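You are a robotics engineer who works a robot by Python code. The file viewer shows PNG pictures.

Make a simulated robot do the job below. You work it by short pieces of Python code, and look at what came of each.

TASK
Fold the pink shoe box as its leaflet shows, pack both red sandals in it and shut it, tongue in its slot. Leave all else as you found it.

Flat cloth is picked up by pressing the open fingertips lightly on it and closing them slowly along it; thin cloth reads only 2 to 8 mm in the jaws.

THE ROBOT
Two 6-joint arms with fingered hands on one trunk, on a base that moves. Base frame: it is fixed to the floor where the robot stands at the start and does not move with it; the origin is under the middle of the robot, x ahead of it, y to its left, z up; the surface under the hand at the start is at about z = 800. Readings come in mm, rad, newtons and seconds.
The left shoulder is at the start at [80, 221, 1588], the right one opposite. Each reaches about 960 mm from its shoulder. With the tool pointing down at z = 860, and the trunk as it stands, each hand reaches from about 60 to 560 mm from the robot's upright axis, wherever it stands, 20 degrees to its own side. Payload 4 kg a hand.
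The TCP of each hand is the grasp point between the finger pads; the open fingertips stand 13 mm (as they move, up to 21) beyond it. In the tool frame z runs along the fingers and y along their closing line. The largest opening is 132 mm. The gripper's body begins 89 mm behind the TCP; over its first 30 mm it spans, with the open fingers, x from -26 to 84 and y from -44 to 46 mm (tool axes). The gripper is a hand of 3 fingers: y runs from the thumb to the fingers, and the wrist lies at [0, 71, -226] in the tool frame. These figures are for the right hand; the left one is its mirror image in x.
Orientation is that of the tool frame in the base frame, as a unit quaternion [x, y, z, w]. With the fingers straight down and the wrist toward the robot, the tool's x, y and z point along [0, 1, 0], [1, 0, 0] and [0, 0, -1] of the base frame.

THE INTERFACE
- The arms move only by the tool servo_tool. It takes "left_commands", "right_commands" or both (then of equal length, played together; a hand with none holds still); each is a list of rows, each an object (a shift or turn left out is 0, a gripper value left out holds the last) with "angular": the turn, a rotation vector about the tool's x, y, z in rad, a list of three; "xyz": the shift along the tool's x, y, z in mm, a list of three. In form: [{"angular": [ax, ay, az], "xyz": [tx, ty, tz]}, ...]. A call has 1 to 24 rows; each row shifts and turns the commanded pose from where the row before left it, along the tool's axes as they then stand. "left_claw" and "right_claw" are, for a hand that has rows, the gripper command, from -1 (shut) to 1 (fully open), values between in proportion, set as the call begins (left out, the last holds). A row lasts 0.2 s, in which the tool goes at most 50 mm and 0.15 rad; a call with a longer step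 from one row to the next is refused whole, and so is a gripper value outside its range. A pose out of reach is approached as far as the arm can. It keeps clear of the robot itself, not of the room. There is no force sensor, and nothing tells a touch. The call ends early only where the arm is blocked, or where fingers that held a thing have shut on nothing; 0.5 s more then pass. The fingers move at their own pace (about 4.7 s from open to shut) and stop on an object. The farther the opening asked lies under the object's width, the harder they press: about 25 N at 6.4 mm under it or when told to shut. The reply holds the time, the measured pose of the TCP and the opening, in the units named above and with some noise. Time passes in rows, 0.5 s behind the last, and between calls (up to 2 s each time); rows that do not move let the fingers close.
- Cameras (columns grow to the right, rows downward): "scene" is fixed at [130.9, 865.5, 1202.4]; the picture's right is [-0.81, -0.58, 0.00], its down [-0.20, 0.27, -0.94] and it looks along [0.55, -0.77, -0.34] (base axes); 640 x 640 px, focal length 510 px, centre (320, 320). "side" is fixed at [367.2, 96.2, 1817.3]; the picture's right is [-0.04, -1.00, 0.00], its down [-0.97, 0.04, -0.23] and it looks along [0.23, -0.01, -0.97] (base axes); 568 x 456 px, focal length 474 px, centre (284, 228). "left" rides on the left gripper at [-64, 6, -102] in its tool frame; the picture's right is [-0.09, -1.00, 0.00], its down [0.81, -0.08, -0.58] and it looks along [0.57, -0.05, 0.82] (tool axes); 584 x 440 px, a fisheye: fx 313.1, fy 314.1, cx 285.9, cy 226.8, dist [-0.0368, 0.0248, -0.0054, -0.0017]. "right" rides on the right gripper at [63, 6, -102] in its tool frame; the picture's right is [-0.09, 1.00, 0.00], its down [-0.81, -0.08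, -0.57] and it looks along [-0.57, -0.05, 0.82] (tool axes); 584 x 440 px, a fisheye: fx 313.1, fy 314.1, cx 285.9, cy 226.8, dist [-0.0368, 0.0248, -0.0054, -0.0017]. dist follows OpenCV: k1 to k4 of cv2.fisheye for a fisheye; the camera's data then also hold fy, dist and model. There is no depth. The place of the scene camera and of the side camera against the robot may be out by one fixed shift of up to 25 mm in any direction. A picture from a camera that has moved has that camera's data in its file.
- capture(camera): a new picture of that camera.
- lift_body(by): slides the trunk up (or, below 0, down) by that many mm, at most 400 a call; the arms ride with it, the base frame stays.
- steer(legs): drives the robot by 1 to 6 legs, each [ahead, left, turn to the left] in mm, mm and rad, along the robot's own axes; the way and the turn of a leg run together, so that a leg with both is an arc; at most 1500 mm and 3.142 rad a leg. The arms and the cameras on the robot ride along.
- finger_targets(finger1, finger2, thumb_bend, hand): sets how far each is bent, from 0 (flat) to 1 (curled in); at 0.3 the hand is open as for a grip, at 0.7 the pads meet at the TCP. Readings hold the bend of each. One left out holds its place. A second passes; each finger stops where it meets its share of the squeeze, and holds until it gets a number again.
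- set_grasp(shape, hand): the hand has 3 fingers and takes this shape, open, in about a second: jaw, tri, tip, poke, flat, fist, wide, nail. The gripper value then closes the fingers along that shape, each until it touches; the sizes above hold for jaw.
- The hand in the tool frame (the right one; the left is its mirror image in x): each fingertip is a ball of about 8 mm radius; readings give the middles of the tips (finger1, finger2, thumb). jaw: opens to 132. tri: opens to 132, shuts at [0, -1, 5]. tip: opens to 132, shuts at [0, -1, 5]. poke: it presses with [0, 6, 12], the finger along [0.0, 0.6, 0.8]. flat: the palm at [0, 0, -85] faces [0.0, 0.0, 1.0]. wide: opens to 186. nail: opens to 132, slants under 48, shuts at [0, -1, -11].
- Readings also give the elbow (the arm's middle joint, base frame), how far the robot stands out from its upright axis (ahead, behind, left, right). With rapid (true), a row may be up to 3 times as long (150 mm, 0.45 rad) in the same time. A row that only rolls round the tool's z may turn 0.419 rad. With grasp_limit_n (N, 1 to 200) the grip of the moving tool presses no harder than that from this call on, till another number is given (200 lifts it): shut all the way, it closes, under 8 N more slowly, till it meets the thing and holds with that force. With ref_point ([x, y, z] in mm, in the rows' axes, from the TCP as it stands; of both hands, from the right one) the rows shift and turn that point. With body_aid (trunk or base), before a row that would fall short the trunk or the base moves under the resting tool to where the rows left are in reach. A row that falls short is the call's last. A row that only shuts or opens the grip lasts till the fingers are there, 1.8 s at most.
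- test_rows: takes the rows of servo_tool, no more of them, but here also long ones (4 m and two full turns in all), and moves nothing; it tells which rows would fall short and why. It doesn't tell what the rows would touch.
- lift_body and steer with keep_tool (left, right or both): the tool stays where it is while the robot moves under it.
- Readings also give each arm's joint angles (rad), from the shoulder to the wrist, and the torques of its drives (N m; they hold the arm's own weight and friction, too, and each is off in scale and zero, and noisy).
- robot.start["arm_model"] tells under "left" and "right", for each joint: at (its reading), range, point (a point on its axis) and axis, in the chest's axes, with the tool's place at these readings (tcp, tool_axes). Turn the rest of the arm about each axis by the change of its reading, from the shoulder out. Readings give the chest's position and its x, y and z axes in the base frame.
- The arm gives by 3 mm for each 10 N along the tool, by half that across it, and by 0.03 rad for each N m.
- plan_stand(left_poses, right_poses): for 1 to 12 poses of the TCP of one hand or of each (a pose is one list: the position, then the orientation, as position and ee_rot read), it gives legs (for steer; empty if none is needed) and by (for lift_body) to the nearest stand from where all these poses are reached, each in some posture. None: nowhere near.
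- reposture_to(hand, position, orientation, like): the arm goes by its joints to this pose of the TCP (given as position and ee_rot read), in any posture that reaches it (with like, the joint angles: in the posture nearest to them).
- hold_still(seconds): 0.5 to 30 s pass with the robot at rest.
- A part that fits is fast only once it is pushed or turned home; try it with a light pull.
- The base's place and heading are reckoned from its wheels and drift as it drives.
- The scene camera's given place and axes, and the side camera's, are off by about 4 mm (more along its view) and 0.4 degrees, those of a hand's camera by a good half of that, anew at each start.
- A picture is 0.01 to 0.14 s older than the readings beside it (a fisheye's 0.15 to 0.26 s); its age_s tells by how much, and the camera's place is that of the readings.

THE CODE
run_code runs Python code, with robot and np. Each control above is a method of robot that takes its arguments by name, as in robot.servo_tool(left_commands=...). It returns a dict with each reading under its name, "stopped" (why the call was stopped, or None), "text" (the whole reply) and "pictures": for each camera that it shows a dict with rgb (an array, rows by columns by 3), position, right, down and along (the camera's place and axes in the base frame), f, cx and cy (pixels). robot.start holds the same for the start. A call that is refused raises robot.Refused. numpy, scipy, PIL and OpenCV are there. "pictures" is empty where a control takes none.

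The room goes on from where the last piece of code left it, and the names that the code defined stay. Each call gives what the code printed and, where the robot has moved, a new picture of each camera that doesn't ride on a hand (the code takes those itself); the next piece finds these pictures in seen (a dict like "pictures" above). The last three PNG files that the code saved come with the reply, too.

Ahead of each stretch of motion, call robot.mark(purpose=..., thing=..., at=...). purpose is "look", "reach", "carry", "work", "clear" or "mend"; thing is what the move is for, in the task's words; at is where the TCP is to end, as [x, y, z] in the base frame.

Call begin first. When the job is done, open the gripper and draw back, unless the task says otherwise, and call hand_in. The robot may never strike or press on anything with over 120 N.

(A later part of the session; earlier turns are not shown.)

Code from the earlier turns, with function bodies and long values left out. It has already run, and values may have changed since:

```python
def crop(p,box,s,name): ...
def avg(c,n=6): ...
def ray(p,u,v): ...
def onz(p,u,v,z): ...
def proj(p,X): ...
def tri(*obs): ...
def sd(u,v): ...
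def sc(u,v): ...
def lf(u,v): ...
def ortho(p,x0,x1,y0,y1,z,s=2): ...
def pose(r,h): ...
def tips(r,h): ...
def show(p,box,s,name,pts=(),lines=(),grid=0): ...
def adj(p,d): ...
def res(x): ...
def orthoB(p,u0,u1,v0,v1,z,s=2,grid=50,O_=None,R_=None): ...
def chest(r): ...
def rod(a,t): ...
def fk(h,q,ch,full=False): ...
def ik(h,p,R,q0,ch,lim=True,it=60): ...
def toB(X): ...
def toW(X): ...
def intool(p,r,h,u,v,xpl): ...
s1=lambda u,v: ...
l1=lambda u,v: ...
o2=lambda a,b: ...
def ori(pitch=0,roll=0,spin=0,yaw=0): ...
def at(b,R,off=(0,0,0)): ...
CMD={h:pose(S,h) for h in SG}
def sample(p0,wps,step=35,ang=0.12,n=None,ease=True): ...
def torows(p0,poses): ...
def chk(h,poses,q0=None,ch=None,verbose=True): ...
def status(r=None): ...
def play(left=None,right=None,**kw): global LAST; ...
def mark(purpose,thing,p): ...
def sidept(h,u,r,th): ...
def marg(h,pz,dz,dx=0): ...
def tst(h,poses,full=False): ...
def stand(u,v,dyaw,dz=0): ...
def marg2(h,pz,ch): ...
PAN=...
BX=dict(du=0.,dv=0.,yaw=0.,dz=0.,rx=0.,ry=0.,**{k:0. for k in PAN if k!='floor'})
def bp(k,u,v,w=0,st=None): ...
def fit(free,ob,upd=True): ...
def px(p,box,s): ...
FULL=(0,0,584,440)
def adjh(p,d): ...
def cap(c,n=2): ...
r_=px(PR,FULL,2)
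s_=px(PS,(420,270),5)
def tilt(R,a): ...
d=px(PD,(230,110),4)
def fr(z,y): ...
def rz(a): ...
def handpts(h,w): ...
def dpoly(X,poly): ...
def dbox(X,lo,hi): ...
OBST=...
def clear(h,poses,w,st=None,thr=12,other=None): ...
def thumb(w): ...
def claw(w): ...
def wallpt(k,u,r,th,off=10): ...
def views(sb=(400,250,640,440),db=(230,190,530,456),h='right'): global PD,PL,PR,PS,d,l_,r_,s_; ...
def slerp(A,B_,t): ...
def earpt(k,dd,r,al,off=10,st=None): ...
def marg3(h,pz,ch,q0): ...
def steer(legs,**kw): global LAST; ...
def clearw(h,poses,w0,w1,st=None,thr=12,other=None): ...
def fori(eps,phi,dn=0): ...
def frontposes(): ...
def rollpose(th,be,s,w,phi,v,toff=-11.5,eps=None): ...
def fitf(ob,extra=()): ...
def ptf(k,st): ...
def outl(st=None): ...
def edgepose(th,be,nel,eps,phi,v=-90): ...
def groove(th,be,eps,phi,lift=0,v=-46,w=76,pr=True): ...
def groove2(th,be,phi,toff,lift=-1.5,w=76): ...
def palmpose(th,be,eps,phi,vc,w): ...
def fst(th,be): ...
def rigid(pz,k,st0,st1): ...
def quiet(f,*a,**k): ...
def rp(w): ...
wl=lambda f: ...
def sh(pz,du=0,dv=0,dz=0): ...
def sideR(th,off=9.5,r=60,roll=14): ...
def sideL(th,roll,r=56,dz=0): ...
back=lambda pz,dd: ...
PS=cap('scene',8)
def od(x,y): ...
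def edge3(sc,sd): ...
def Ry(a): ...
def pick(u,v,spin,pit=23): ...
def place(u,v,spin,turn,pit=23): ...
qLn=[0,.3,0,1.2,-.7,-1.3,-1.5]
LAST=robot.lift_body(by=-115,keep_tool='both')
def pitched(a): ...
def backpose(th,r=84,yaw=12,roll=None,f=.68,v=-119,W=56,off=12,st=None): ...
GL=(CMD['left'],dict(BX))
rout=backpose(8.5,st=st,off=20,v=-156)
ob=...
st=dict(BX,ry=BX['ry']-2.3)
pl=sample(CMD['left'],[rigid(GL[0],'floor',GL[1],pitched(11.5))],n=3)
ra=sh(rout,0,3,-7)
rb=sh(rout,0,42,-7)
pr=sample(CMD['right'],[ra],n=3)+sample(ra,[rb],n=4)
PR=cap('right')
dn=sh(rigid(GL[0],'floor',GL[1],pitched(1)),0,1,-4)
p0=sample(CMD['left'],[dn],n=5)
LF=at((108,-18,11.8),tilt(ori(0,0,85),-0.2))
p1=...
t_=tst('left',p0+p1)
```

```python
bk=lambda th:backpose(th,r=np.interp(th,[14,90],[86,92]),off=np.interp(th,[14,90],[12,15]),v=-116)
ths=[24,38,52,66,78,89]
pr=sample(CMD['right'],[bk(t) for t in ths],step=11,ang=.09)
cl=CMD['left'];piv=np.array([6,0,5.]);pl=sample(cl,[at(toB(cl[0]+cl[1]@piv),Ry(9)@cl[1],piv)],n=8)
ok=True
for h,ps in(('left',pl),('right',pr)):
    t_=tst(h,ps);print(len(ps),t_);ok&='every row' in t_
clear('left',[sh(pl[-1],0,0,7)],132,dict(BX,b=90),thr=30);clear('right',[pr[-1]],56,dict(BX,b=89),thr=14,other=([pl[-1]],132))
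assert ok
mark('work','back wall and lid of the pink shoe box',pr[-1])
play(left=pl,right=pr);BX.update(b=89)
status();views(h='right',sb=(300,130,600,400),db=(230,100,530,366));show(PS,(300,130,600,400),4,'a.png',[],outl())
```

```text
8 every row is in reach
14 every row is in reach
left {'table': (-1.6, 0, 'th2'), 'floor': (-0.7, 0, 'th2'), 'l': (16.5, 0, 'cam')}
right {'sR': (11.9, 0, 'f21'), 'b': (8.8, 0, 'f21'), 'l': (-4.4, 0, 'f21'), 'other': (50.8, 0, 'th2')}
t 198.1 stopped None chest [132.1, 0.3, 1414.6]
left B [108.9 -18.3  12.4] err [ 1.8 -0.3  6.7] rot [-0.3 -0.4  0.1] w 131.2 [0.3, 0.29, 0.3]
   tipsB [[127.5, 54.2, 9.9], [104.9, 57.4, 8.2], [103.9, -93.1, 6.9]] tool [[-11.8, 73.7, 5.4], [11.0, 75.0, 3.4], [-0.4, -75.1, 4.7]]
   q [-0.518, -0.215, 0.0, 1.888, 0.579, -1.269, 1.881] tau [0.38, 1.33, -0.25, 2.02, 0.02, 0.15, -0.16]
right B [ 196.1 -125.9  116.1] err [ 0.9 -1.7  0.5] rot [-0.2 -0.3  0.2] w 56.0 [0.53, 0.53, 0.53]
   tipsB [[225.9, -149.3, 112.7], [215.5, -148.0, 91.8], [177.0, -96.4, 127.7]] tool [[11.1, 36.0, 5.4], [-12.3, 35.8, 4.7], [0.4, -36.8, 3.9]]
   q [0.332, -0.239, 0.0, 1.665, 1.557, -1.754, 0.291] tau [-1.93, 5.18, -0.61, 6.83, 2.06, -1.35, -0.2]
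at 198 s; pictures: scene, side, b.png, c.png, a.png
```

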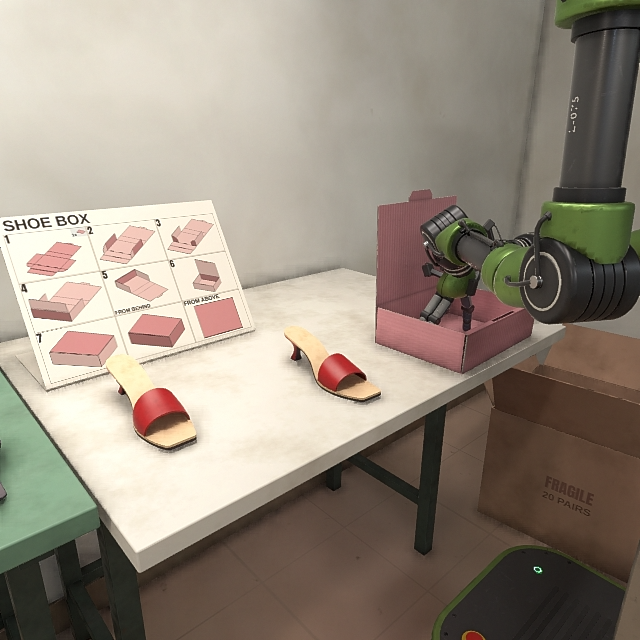

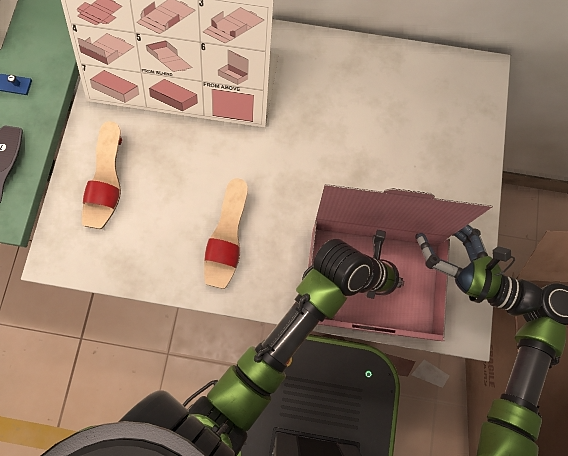

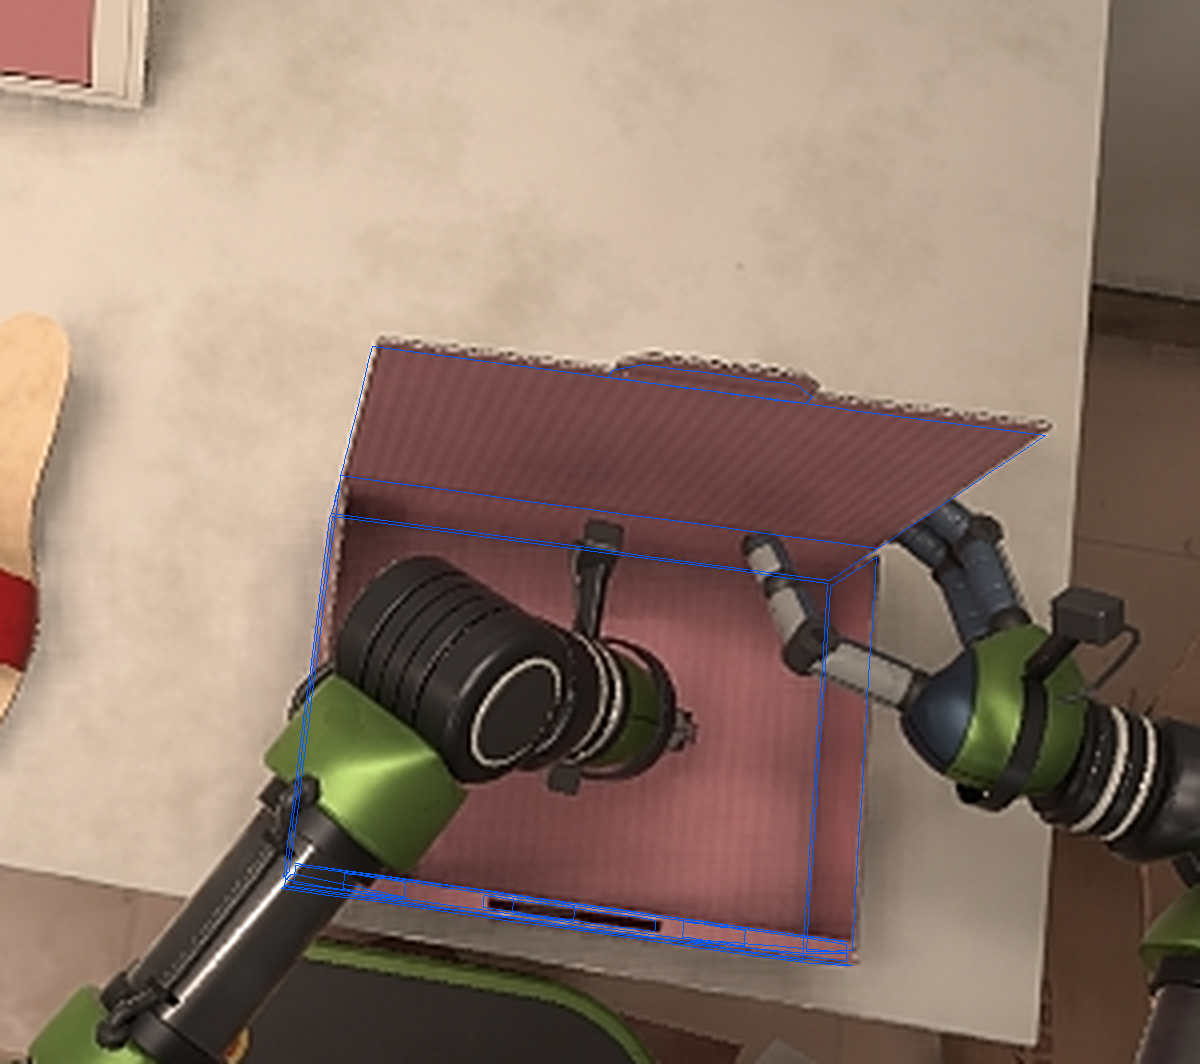

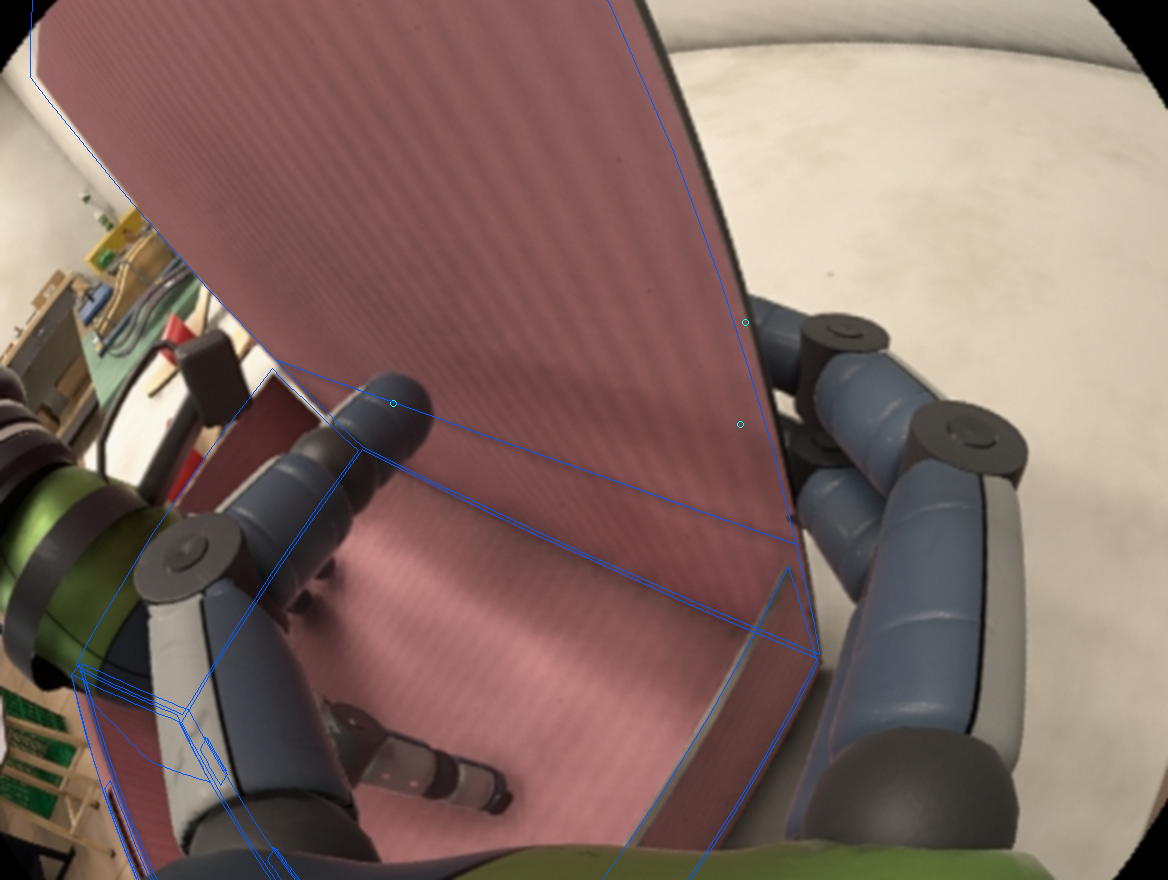

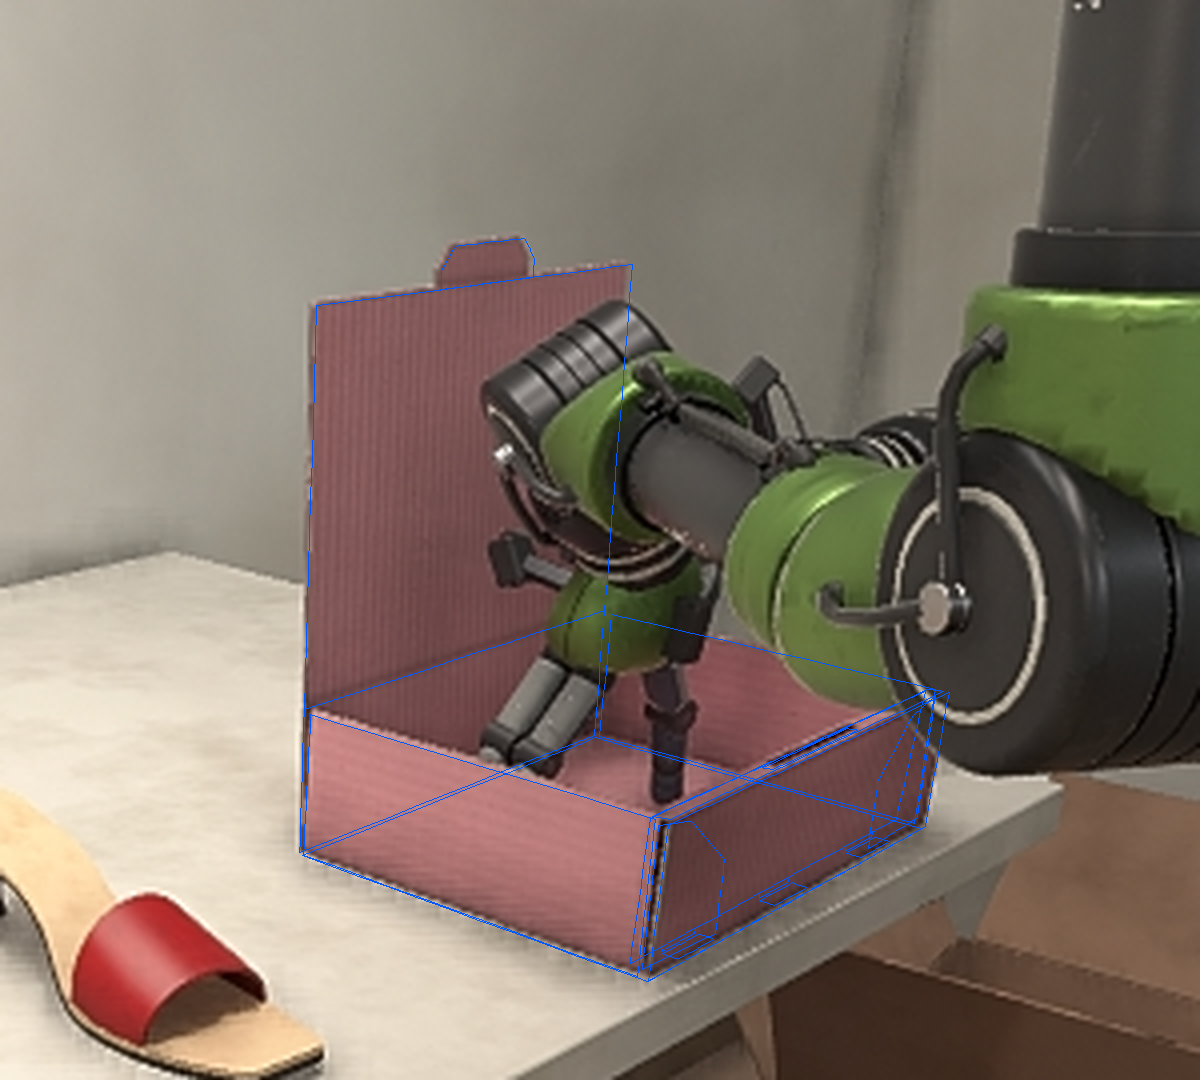

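```python
pr=sample(CMD['right'],[bk(t) for t in(75,60,45,31)],step=14,ang=.11)
BALL=np.array([0,0,5.])
Rp=ori(23,0,-90,-3.5);G1p=at((181,282.3,31),Rp,BALL)
pre=back(G1p,62)
wps=[at((104,-12,70),ori(8,0,83)),at((108,30,122),ori(8,0,58)),at((125,140,140),ori(17,0,-10)),at((142,245,125),ori(23,0,-68)),pre]
pl=sample(CMD['left'],wps,step=[25,30,35,35,25],ang=.147)
BX.update(b=38)
print(len(pr),tst('right',pr));print(len(pl),tst('left',pl+[G1p]));chk('left',pl)
clear('left',pl[1:8],132,thr=12,other=([pr[-1]],56));clear('left',pl[8:]+[G1p],76,thr=12,other=([pr[-1]],56))
```

```text
9 every row is in reach
25 left hand would fall short: row 4, 5, 6, 7, 8, 9, 10, 11, 12, 13 (row 4: joint 5 at its end (1 is at the shoulder); short by 20.0 mm and 0.192 rad; another posture of the arm reaches the last pose; with body_aid the robot looks for a place from which the rows are in reach)
left n 25 err 0.8355 13 min [-0.52 -0.34  1.9  -0.68 -2.01 -1.58] max [ 0.06 -0.05  2.32  0.69 -1.3   1.94] dq 0.26
left {}
left {'sand heel': (5.2, 17, 'th2')}
at 198 s; pictures: scene, side
```

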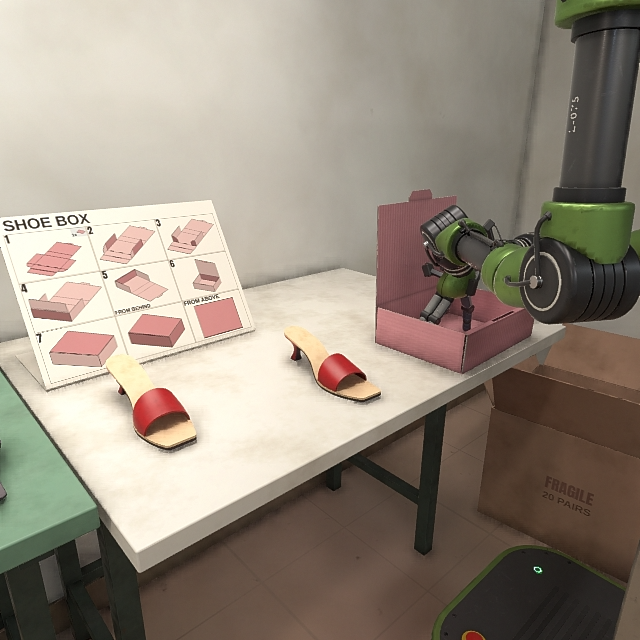

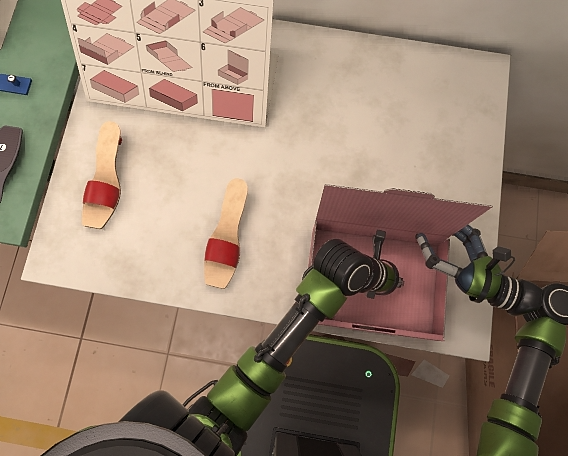

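```python
def jpath(h,A,B_,qa,qb,n=8,bump=None):
    ch=chest(LAST);qa,ea=ik(h,*A,qa,ch,it=150);qb,eb=ik(h,*B_,qb,ch,it=150);assert max(ea,eb)<1e-2,(ea,eb,qa,qb)
    out=[]
    for s in np.linspace(0,1,n+1)[1:-1]:
        q=qa+(qb-qa)*s+(np.array(bump)*np.sin(np.pi*s) if bump is not None else 0);out.append(tuple(fk(h,q,ch,True)[:2]))
    return out+[B_]
up=at((118,0,112),ori(12,0,72))
wps=[at((108,-15,60),ori(10,0,82)),up]+jpath('left',up,pre,LAST['left_joint angles'],qLn,bump=[0,0,0,0,0,-.33,0])
pl=sample(CMD['left'],wps,step=30,ang=.146)
print(len(pl),tst('left',pl+[G1p]));chk('left',pl);print(np.array([toB(p[0]) for p in pl[::2]]).round())
clear('left',pl[1:10],132,thr=25,other=([pr[-1]],56));clear('left',pl[10:],76,thr=25,other=([pr[-1]],56))
```

```text
26 every row is in reach
left n 26 err 0.0 5 min [-0.52 -0.34  1.91 -0.65 -1.88 -1.58] max [ 0.06 -0.15  2.18  0.6  -1.31  1.9 ] dq 0.17
[[107. -18.  21.]
 [110. -12.  82.]
 [126.  12. 111.]
 [152.  52. 106.]
 [169.  83. 105.]
 [181. 110. 105.]
 [188. 132. 104.]
 [191. 151. 104.]
 [191. 170. 102.]
 [187. 191.  99.]
 [181. 215.  96.]
 [171. 243.  94.]
 [159. 275.  93.]]
left {}
left {'sand strap': (24.1, 15, 'f12'), 'sand heel': (-1.2, 10, 'th2'), 'sL': (-4.7, 1, 'th2')}
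at 198 s; pictures: scene, side
```

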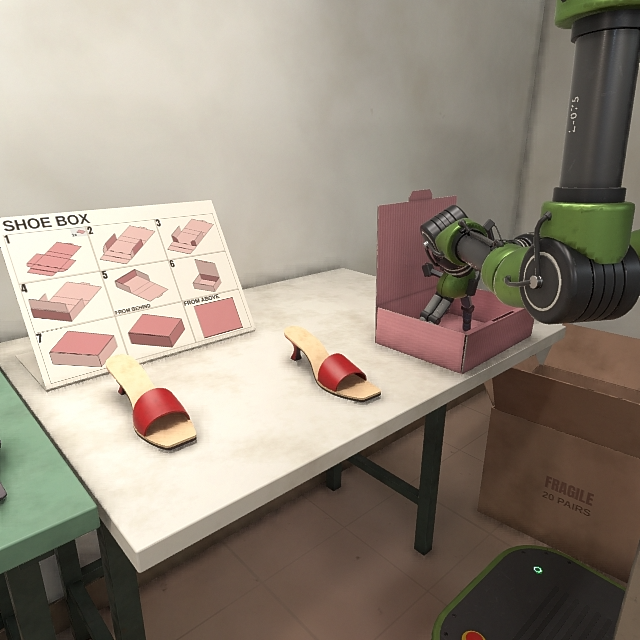

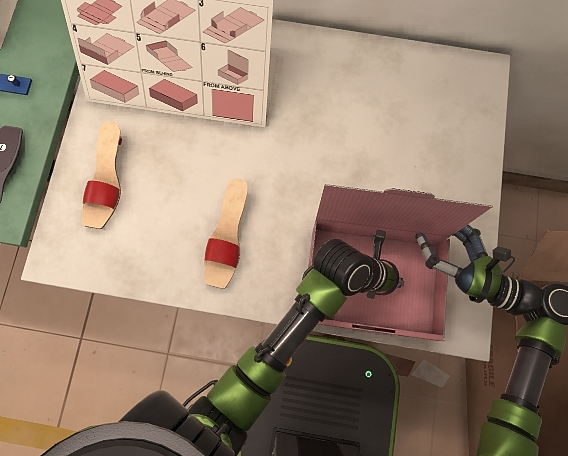

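```python
pre=back(G1p,70)
wps=[at((108,-15,60),ori(10,0,82)),up]+jpath('left',up,pre,LAST['left_joint angles'],qLn,bump=[0,0,0,.1,0,-.36,0])
pl=sample(CMD['left'],wps,step=30,ang=.146)
t_=tst('left',pl+[G1p]);print(len(pl),t_);assert 'every row' in t_
clear('left',pl[1:8],132,thr=25);clear('left',pl[8:13],104,thr=25);clear('left',pl[13:],76,thr=25,other=([pr[-1]],56))
def minclear(h,poses,w,st=None,skip=()):
    nm,Pt,rr=handpts(h,w);m=1e9
    for p,R in poses:
        X=toB(p+Pt@R.T)
        for k,b in OBST.items():
            if k not in skip:m=min(m,(dbox(X,*b)-rr).min())
        for k in PAN:
            if k not in skip:Rk,t=ptf(k,st or BX);m=min(m,(dpoly((X-t)@Rk,PAN[k][3])-rr-.75).min())
    return m
assert min(minclear('left',pl[1:8],132),minclear('left',pl[8:13],104),minclear('left',pl[13:],76))>12
mark('work','back wall and lid of the pink shoe box',pr[-1])
play(left=[CMD['left']]*8+pl[:2],right=pr)
mark('reach','near red sandal',G1p)
play(left=pl[2:],left_claw=claw(76))
def sandL(du,dv):
    L=[(133.3,317.2,15.7),(152.9,308.1,23.8),(170.5,303.8,35.5),(187.9,302.7,43),(208.2,302.3,47.5),(231,300.5,51.5)];Rr_=[(161.9,263.2,29.8),(172.3,262.4,37.5),(191.8,259.5,45),(218.9,256.1,49.8),(235.8,256.2,53.5)]
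    return [[toW(np.array(x)+[du,dv,0]) for x in L],[toW(np.array(x)+[du,dv,0]) for x in Rr_]]
status();PL=cap('left',3);show(PL,FULL,2,'c.png',tips(LAST,'left'),sandL(0,0));PS=cap('scene',3);show(PS,(270,170,570,420),4,'a.png',[],outl())
```

```text
26 every row is in reach
left {}
left {'sL': (15.7, 3, 'th2')}
left {'sand heel': (21.9, 12, 'f12')}
t 206.0 stopped None chest [131.9, 0.8, 1414.3]
left B [151.6 285.3 101.5] err [-0.2  1.2  1.5] rot [-0.2 -0.1 -0. ] w 75.9 [0.47, 0.47, 0.47]
   tipsB [[139.2, 240.3, 91.9], [161.4, 238.4, 101.6], [156.2, 332.1, 97.8]] tool [[-12.6, 45.7, 5.2], [11.6, 46.2, 5.0], [0.2, -47.0, 4.0]]
   q [0.075, -0.353, 0.0, 2.218, -0.646, -1.405, -1.606] tau [-0.49, 2.33, -0.5, 6.51, -0.39, 0.39, 0.0]
right B [ 279.2 -129.7   68.4] err [ 0.1 -2.   1.1] rot [ 0.  -0.1  0.3] w 55.9 [0.53, 0.54, 0.53]
   tipsB [[300.1, -149.4, 43.4], [279.2, -145.7, 34.7], [271.8, -104.1, 94.1]] tool [[11.1, 36.0, 5.4], [-11.8, 35.1, 4.8], [0.4, -36.8, 3.9]]
   q [0.269, 0.122, 0.0, 1.22, 1.628, -1.721, 0.909] tau [-1.28, 15.05, -0.37, 6.5, 1.45, -0.38, -0.16]
at 206 s; pictures: scene, side, c.png, a.png
```

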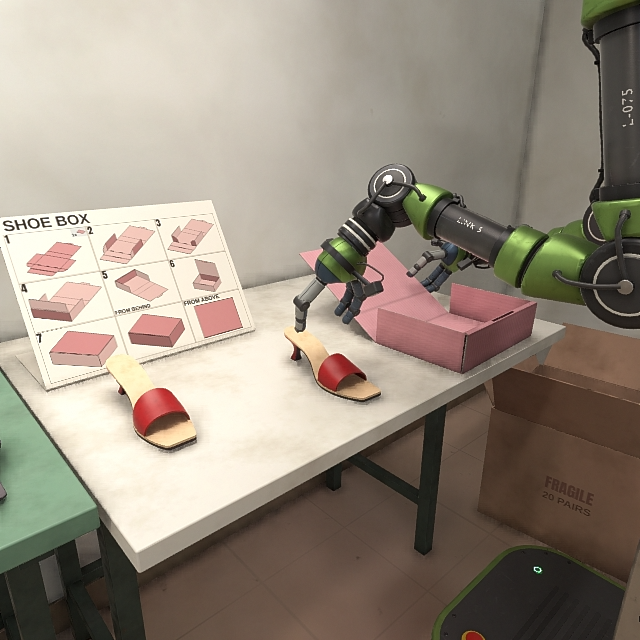

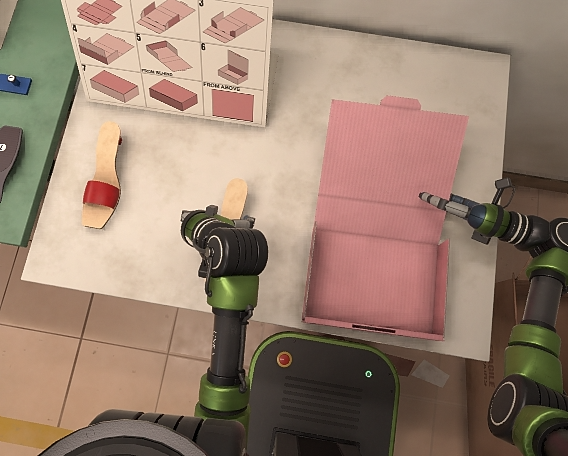

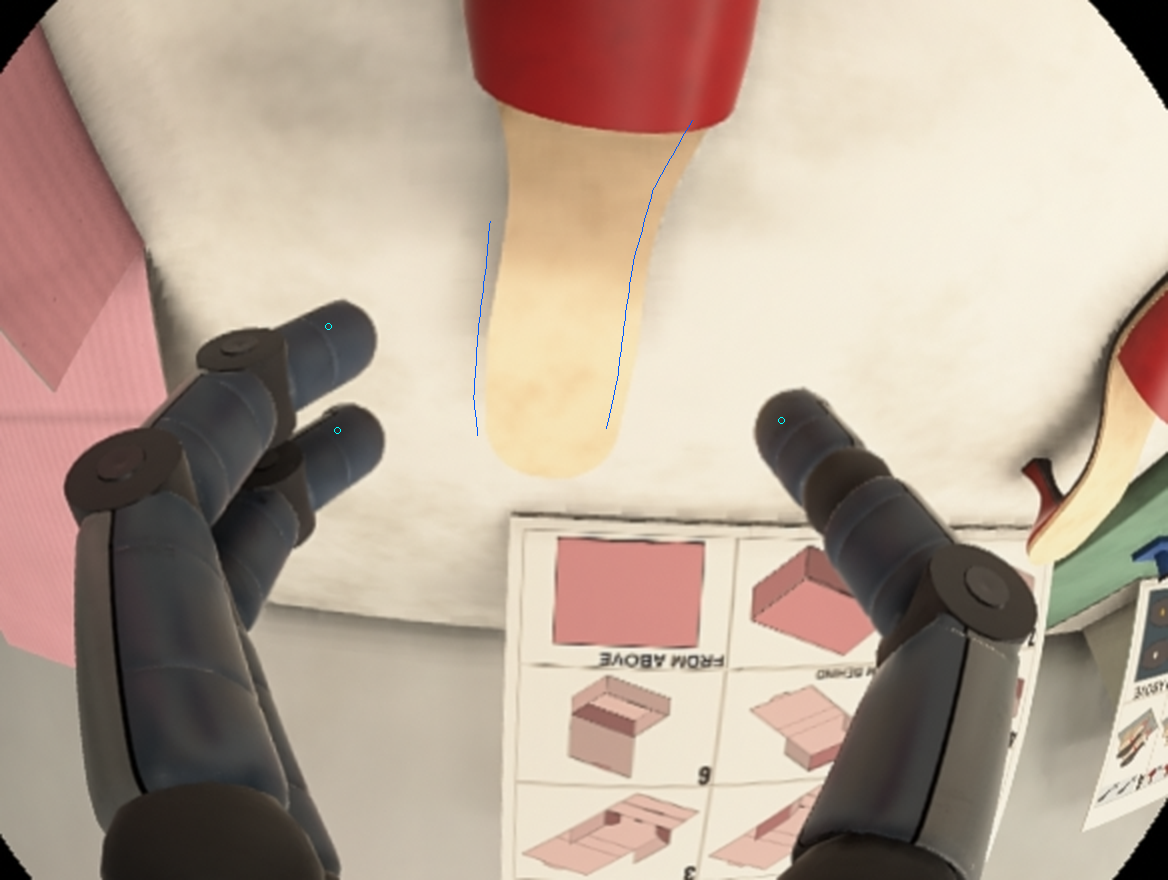

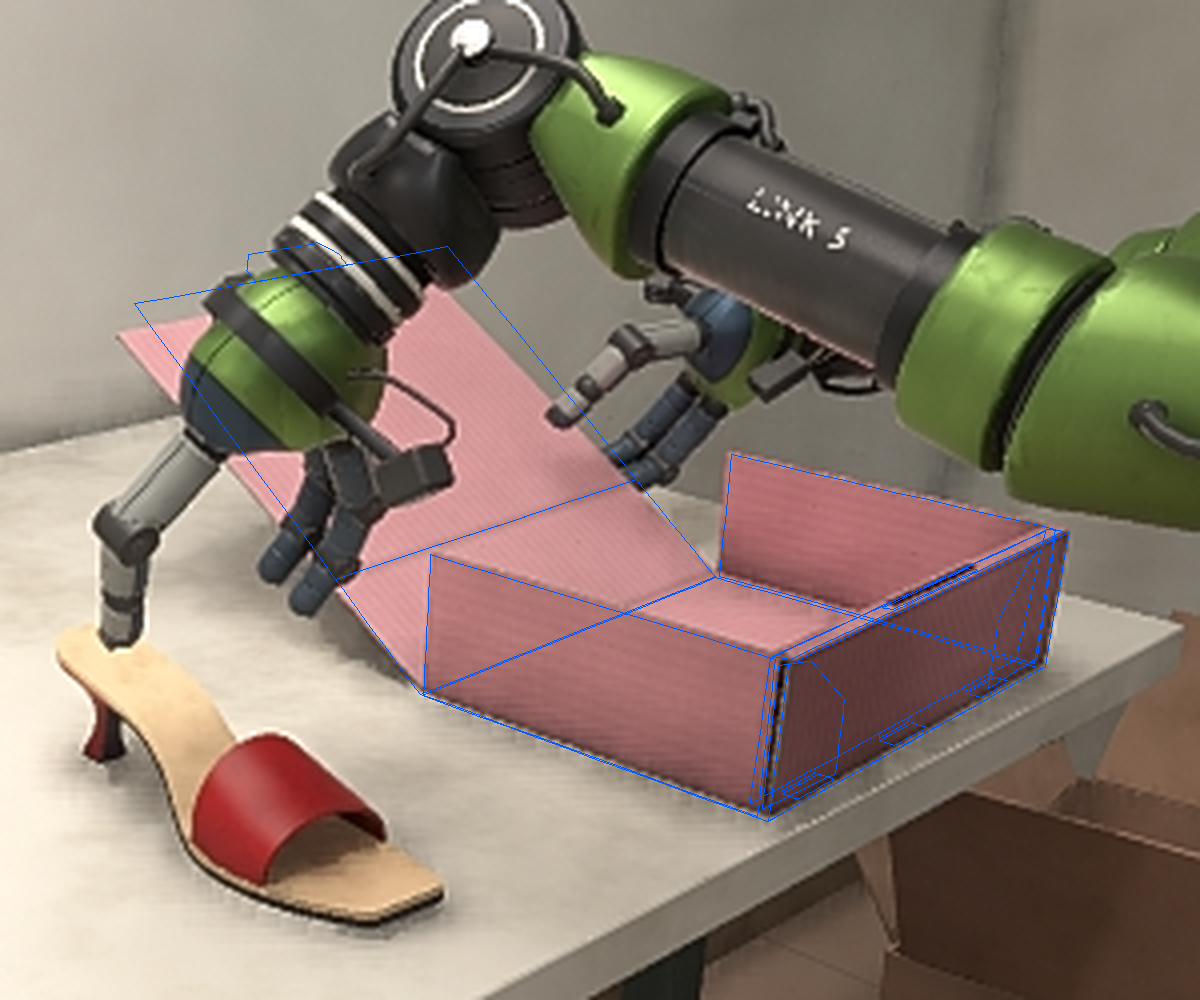

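```python
status()
```

```text
t 206.0 stopped None chest [131.9, 0.8, 1414.3]
left B [151.6 285.3 101.5] err [-0.2  1.2  1.5] rot [-0.2 -0.1 -0. ] w 75.9 [0.47, 0.47, 0.47]
   tipsB [[139.2, 240.3, 91.9], [161.4, 238.4, 101.6], [156.2, 332.1, 97.8]] tool [[-12.6, 45.7, 5.2], [11.6, 46.2, 5.0], [0.2, -47.0, 4.0]]
   q [0.075, -0.353, 0.0, 2.218, -0.646, -1.405, -1.606] tau [-0.49, 2.33, -0.5, 6.51, -0.39, 0.39, 0.0]
right B [ 279.2 -129.7   68.4] err [ 0.1 -2.   1.1] rot [ 0.  -0.1  0.3] w 55.9 [0.53, 0.54, 0.53]
   tipsB [[300.1, -149.4, 43.4], [279.2, -145.7, 34.7], [271.8, -104.1, 94.1]] tool [[11.1, 36.0, 5.4], [-11.8, 35.1, 4.8], [0.4, -36.8, 3.9]]
   q [0.269, 0.122, 0.0, 1.22, 1.628, -1.721, 0.909] tau [-1.28, 15.05, -0.37, 6.5, 1.45, -0.38, -0.16]
at 206 s; pictures: none, as the robot has not moved
```

```python
PS=cap('scene',3);PD=cap('side',3);PL=cap('left');PR=cap('right')
show(PS,(0,0,640,640),2,'a.png',tips(LAST,'left'),outl()+sandL(0,3)+sandL(80.5,293))
show(PD,(0,0,568,456),2.5,'b.png',tips(LAST,'left'),outl()+sandL(0,3)+sandL(80.5,293))
show(PL,FULL,2,'c.png',tips(LAST,'left'),sandL(0,3))
print(BX,BALL,OBST)
print({k:PAN[k] for k in PAN})
```

```text
{'du': -4.5, 'dv': -37, 'yaw': 1.8, 'dz': -2.8, 'rx': 0, 'ry': 0, 'sR': 90.5, 'sL': 90.5, 'eR': 88, 'eL': 88, 'f': 89, 't': 98, 'i': 80, 'b': 38, 'l': 0.0, 'g': 0.0} [0. 0. 5.] {'table': ((-26, -294, -40), (720, 700, 0)), 'sand toe': ((28, 254, 0), (76, 322, 14)), 'sand strap': ((74, 246, 0), (130, 324, 55)), 'sand heel': ((130, 254, 0), (260, 315, 65)), 'leaflet': ((400, 245, 0), (620, 700, 300))}
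{'floor': (None, None, None, [(-3, 135.5), (198, 135.5), (198, -135.5), (-3, -135.5)]), 'sR': ('floor', (0, -135.5), (-1, 0), [(1.5, -135.5), (196, -135.5), (196, -211), (1.5, -211)]), 'sL': ('floor', (0, 135.5), (1, 0), [(1.5, 135.5), (196, 135.5), (196, 211), (1.5, 211)]), 'eR': ('sR', (1.5, 0), (0, 1), [(1.5, -139.3), (1.5, -208), (-25, -203.5), (-58.2, -176.3), (-58.2, -139.3)]), 'eL': ('sL', (1.5, 0), (0, 1), [(1.5, 139.3), (1.5, 208), (-25, 203.5), (-58.2, 176.3), (-58.2, 139.3)]), 'f': ('floor', (-3, 0), (0, 1), [(-3, 137), (-78, 137), (-78, -137), (-3, -137)]), 't': ('f', (-78, 0), (0, 1), [(-78, 133.5), (-86.5, 133.5), (-86.5, -133.5), (-78, -133.5)]), 'i': ('t', (-86.5, 0), (0, 1), [(-86.5, 133.5), (-158.7, 130.8), (-158.7, -130.8), (-86.5, -133.5)]), 'b': ('floor', (198, 0), (0, -1), [(198, 136), (275, 136), (275, -136), (198, -136)]), 'l': ('b', (275, 0), (0, -1), [(275, 136), (473.5, 136), (473.5, -136), (275, -136)]), 'g': ('l', (473.5, 0), (0, -1), [(473.5, 40), (483, 40), (494, 30), (494, -30), (483, -40), (473.5, -40)])}
at 206 s; pictures: a.png, b.png, c.png
```

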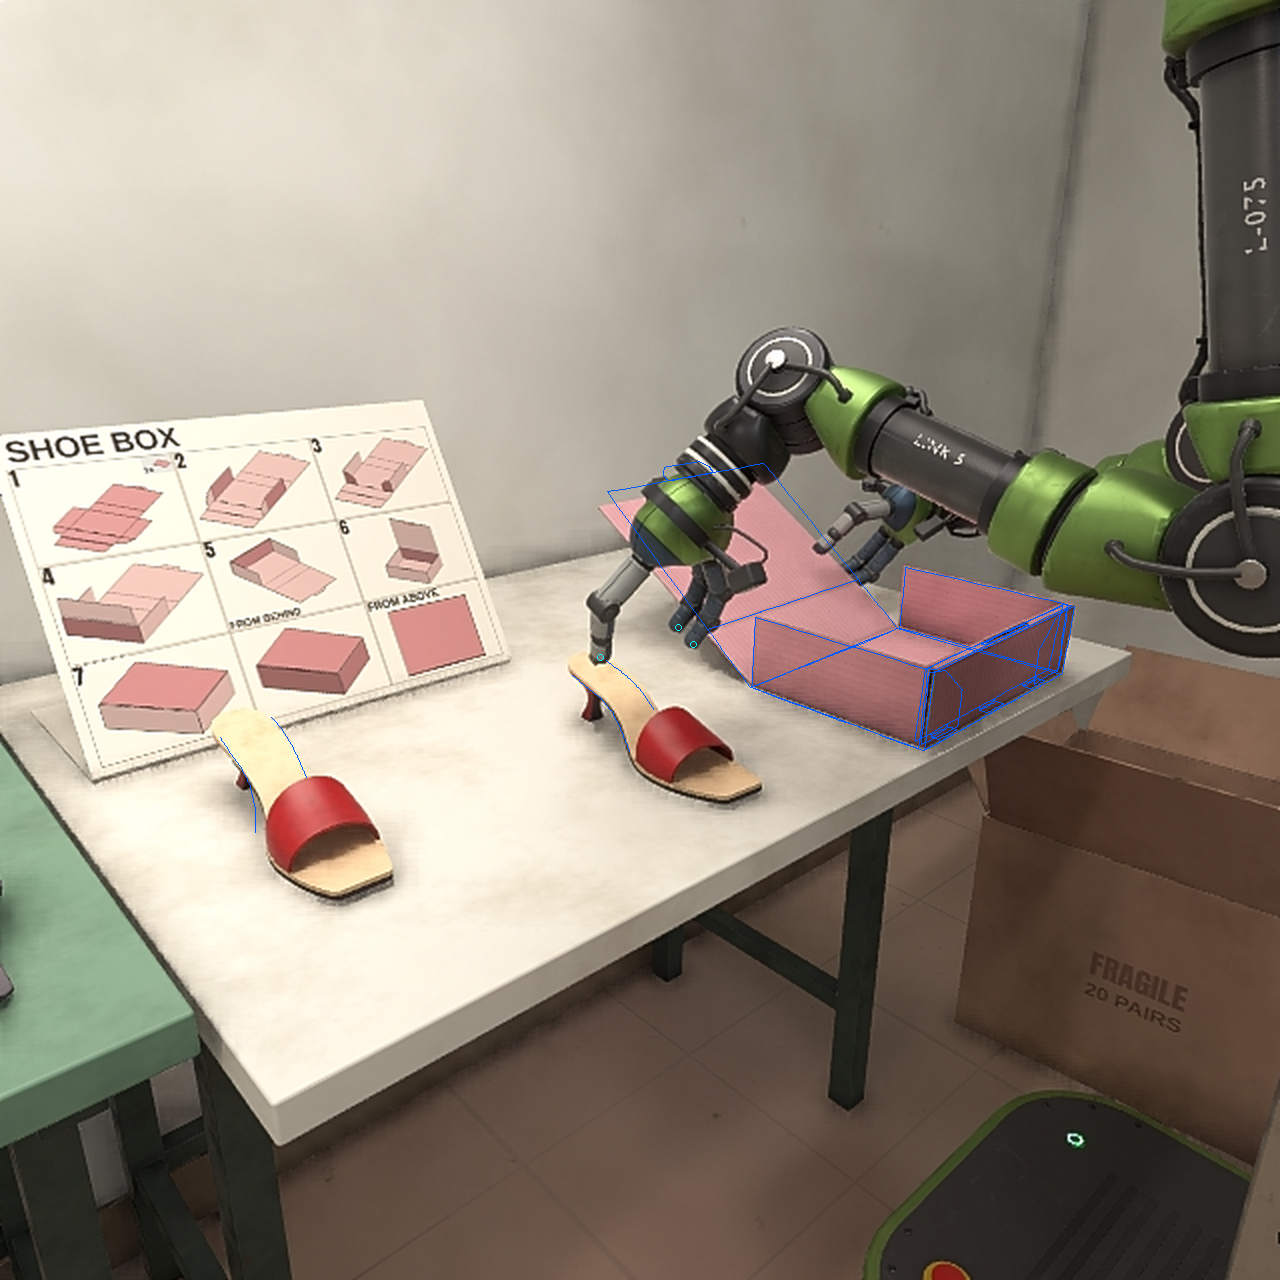

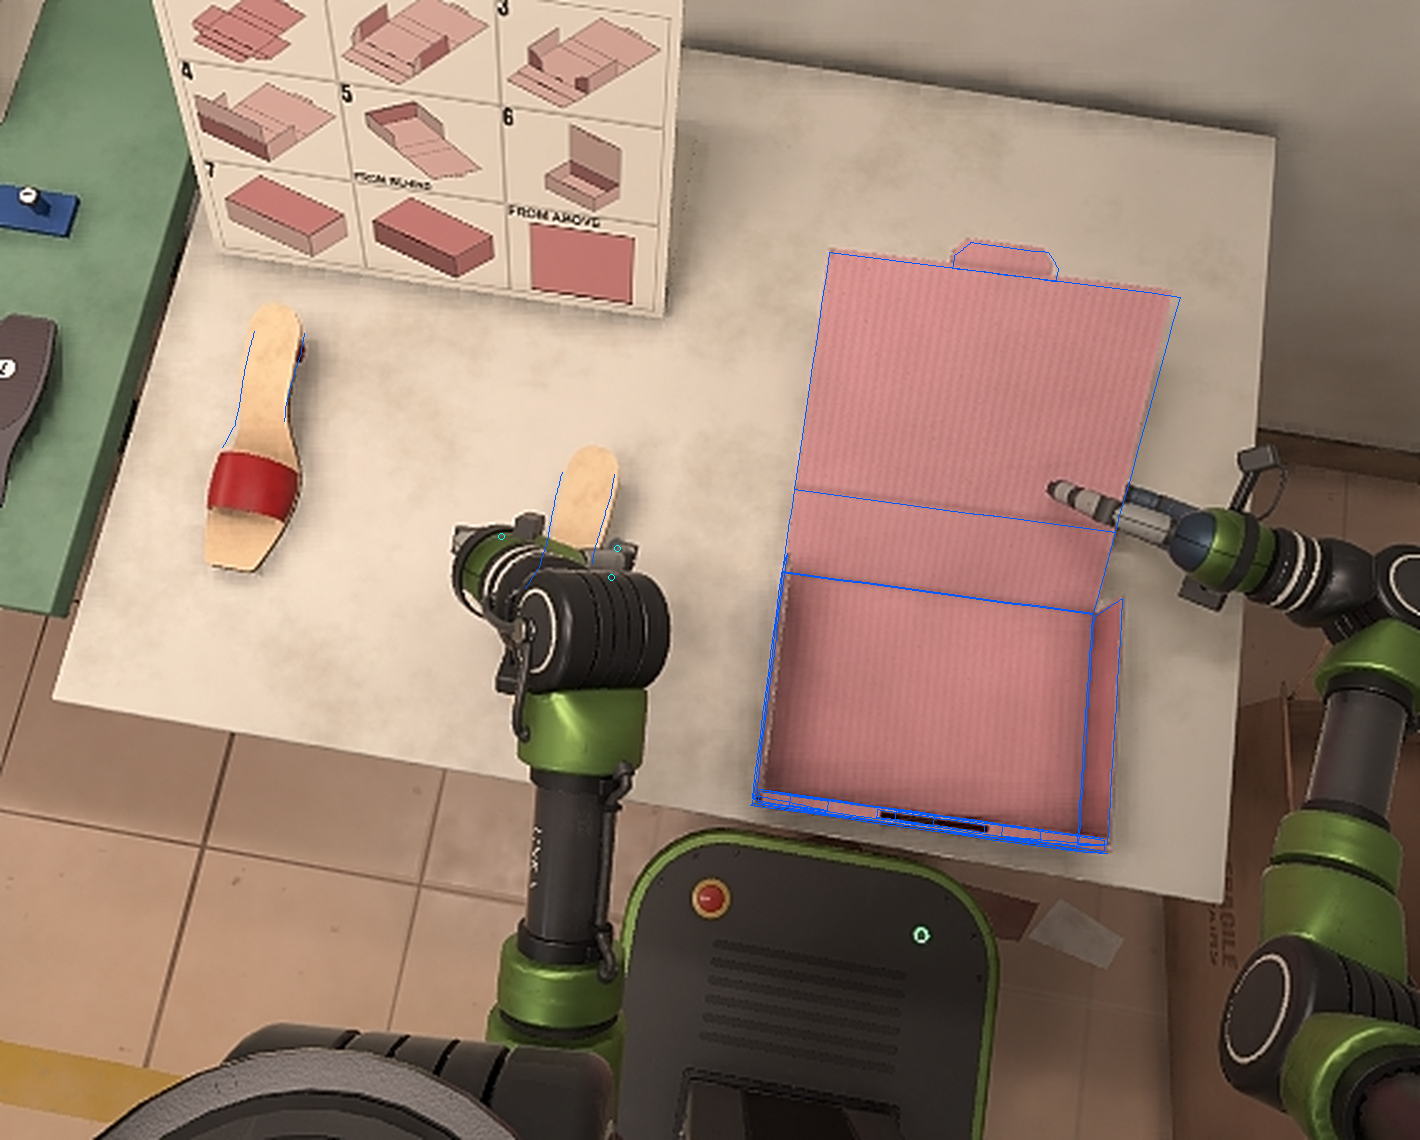

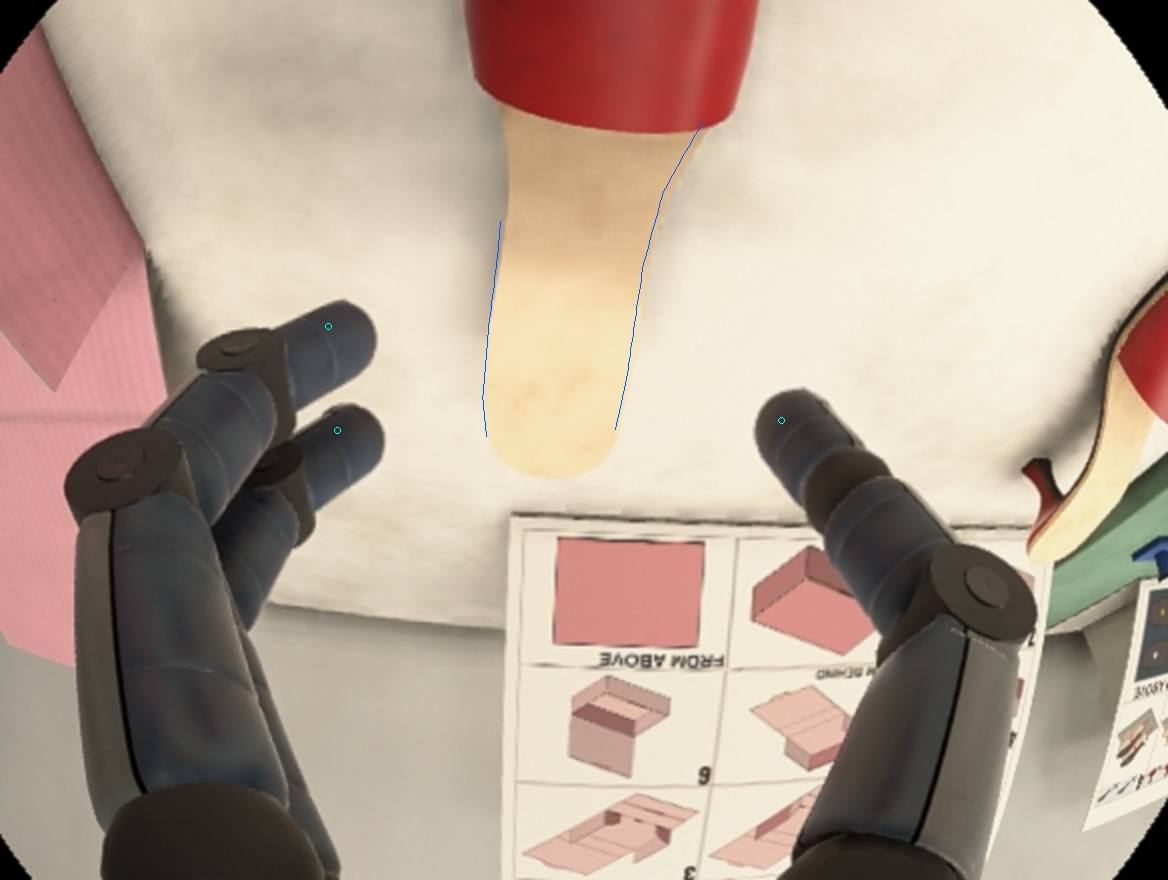

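```python
BX['b']=34
G1p=at((181,284.3,31),ori(23,0,-90,-3.5),BALL)
P=sample(CMD['left'],[G1p],step=25)
print(tst('left',P))
mark('reach','near red sandal',G1p)
play(left=P,left_claw=claw(62))
play(left=[G1p],left_claw=-1,grasp_limit_n=18)
status()
PS=cap('scene',3);PL=cap('left')
show(PS,(240,240,440,440),5,'a.png',tips(LAST,'left'))
show(PL,FULL,2,'c.png',tips(LAST,'left'),sandL(0,3))
```

```text
every row is in reach
t 208.9 stopped None chest [132.2, 0.8, 1414.2]
left B [180.4 284.5  37.3] err [1.4 0.1 1.7] rot [-0.2 -0.1  0.1] w 40.7 [0.58, 0.57, 0.58]
   tipsB [[169.5, 256.7, 28.7], [191.4, 254.4, 38.5], [183.4, 311.9, 33.9]] tool [[-11.9, 28.3, 4.4], [12.1, 29.4, 4.0], [-0.1, -27.6, 3.6]]
   q [0.065, -0.293, 0.0, 1.984, -0.675, -1.272, -1.485] tau [-0.06, 3.48, -0.32, 7.01, -0.51, 0.32, 0.02]
right B [ 279.3 -129.7   68.4] err [ 0.2 -1.9  1.1] rot [ 0.  -0.1  0.3] w 55.9 [0.53, 0.54, 0.53]
   tipsB [[300.2, -149.4, 43.4], [279.3, -145.7, 34.7], [271.9, -104.1, 94.1]] tool [[11.1, 36.0, 5.4], [-11.8, 35.1, 4.8], [0.4, -36.8, 3.9]]
   q [0.269, 0.12, 0.0, 1.222, 1.628, -1.721, 0.911] tau [-1.28, 13.87, -0.47, 6.82, 1.36, -0.34, -0.14]
at 209 s; pictures: scene, side, a.png, c.png
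```

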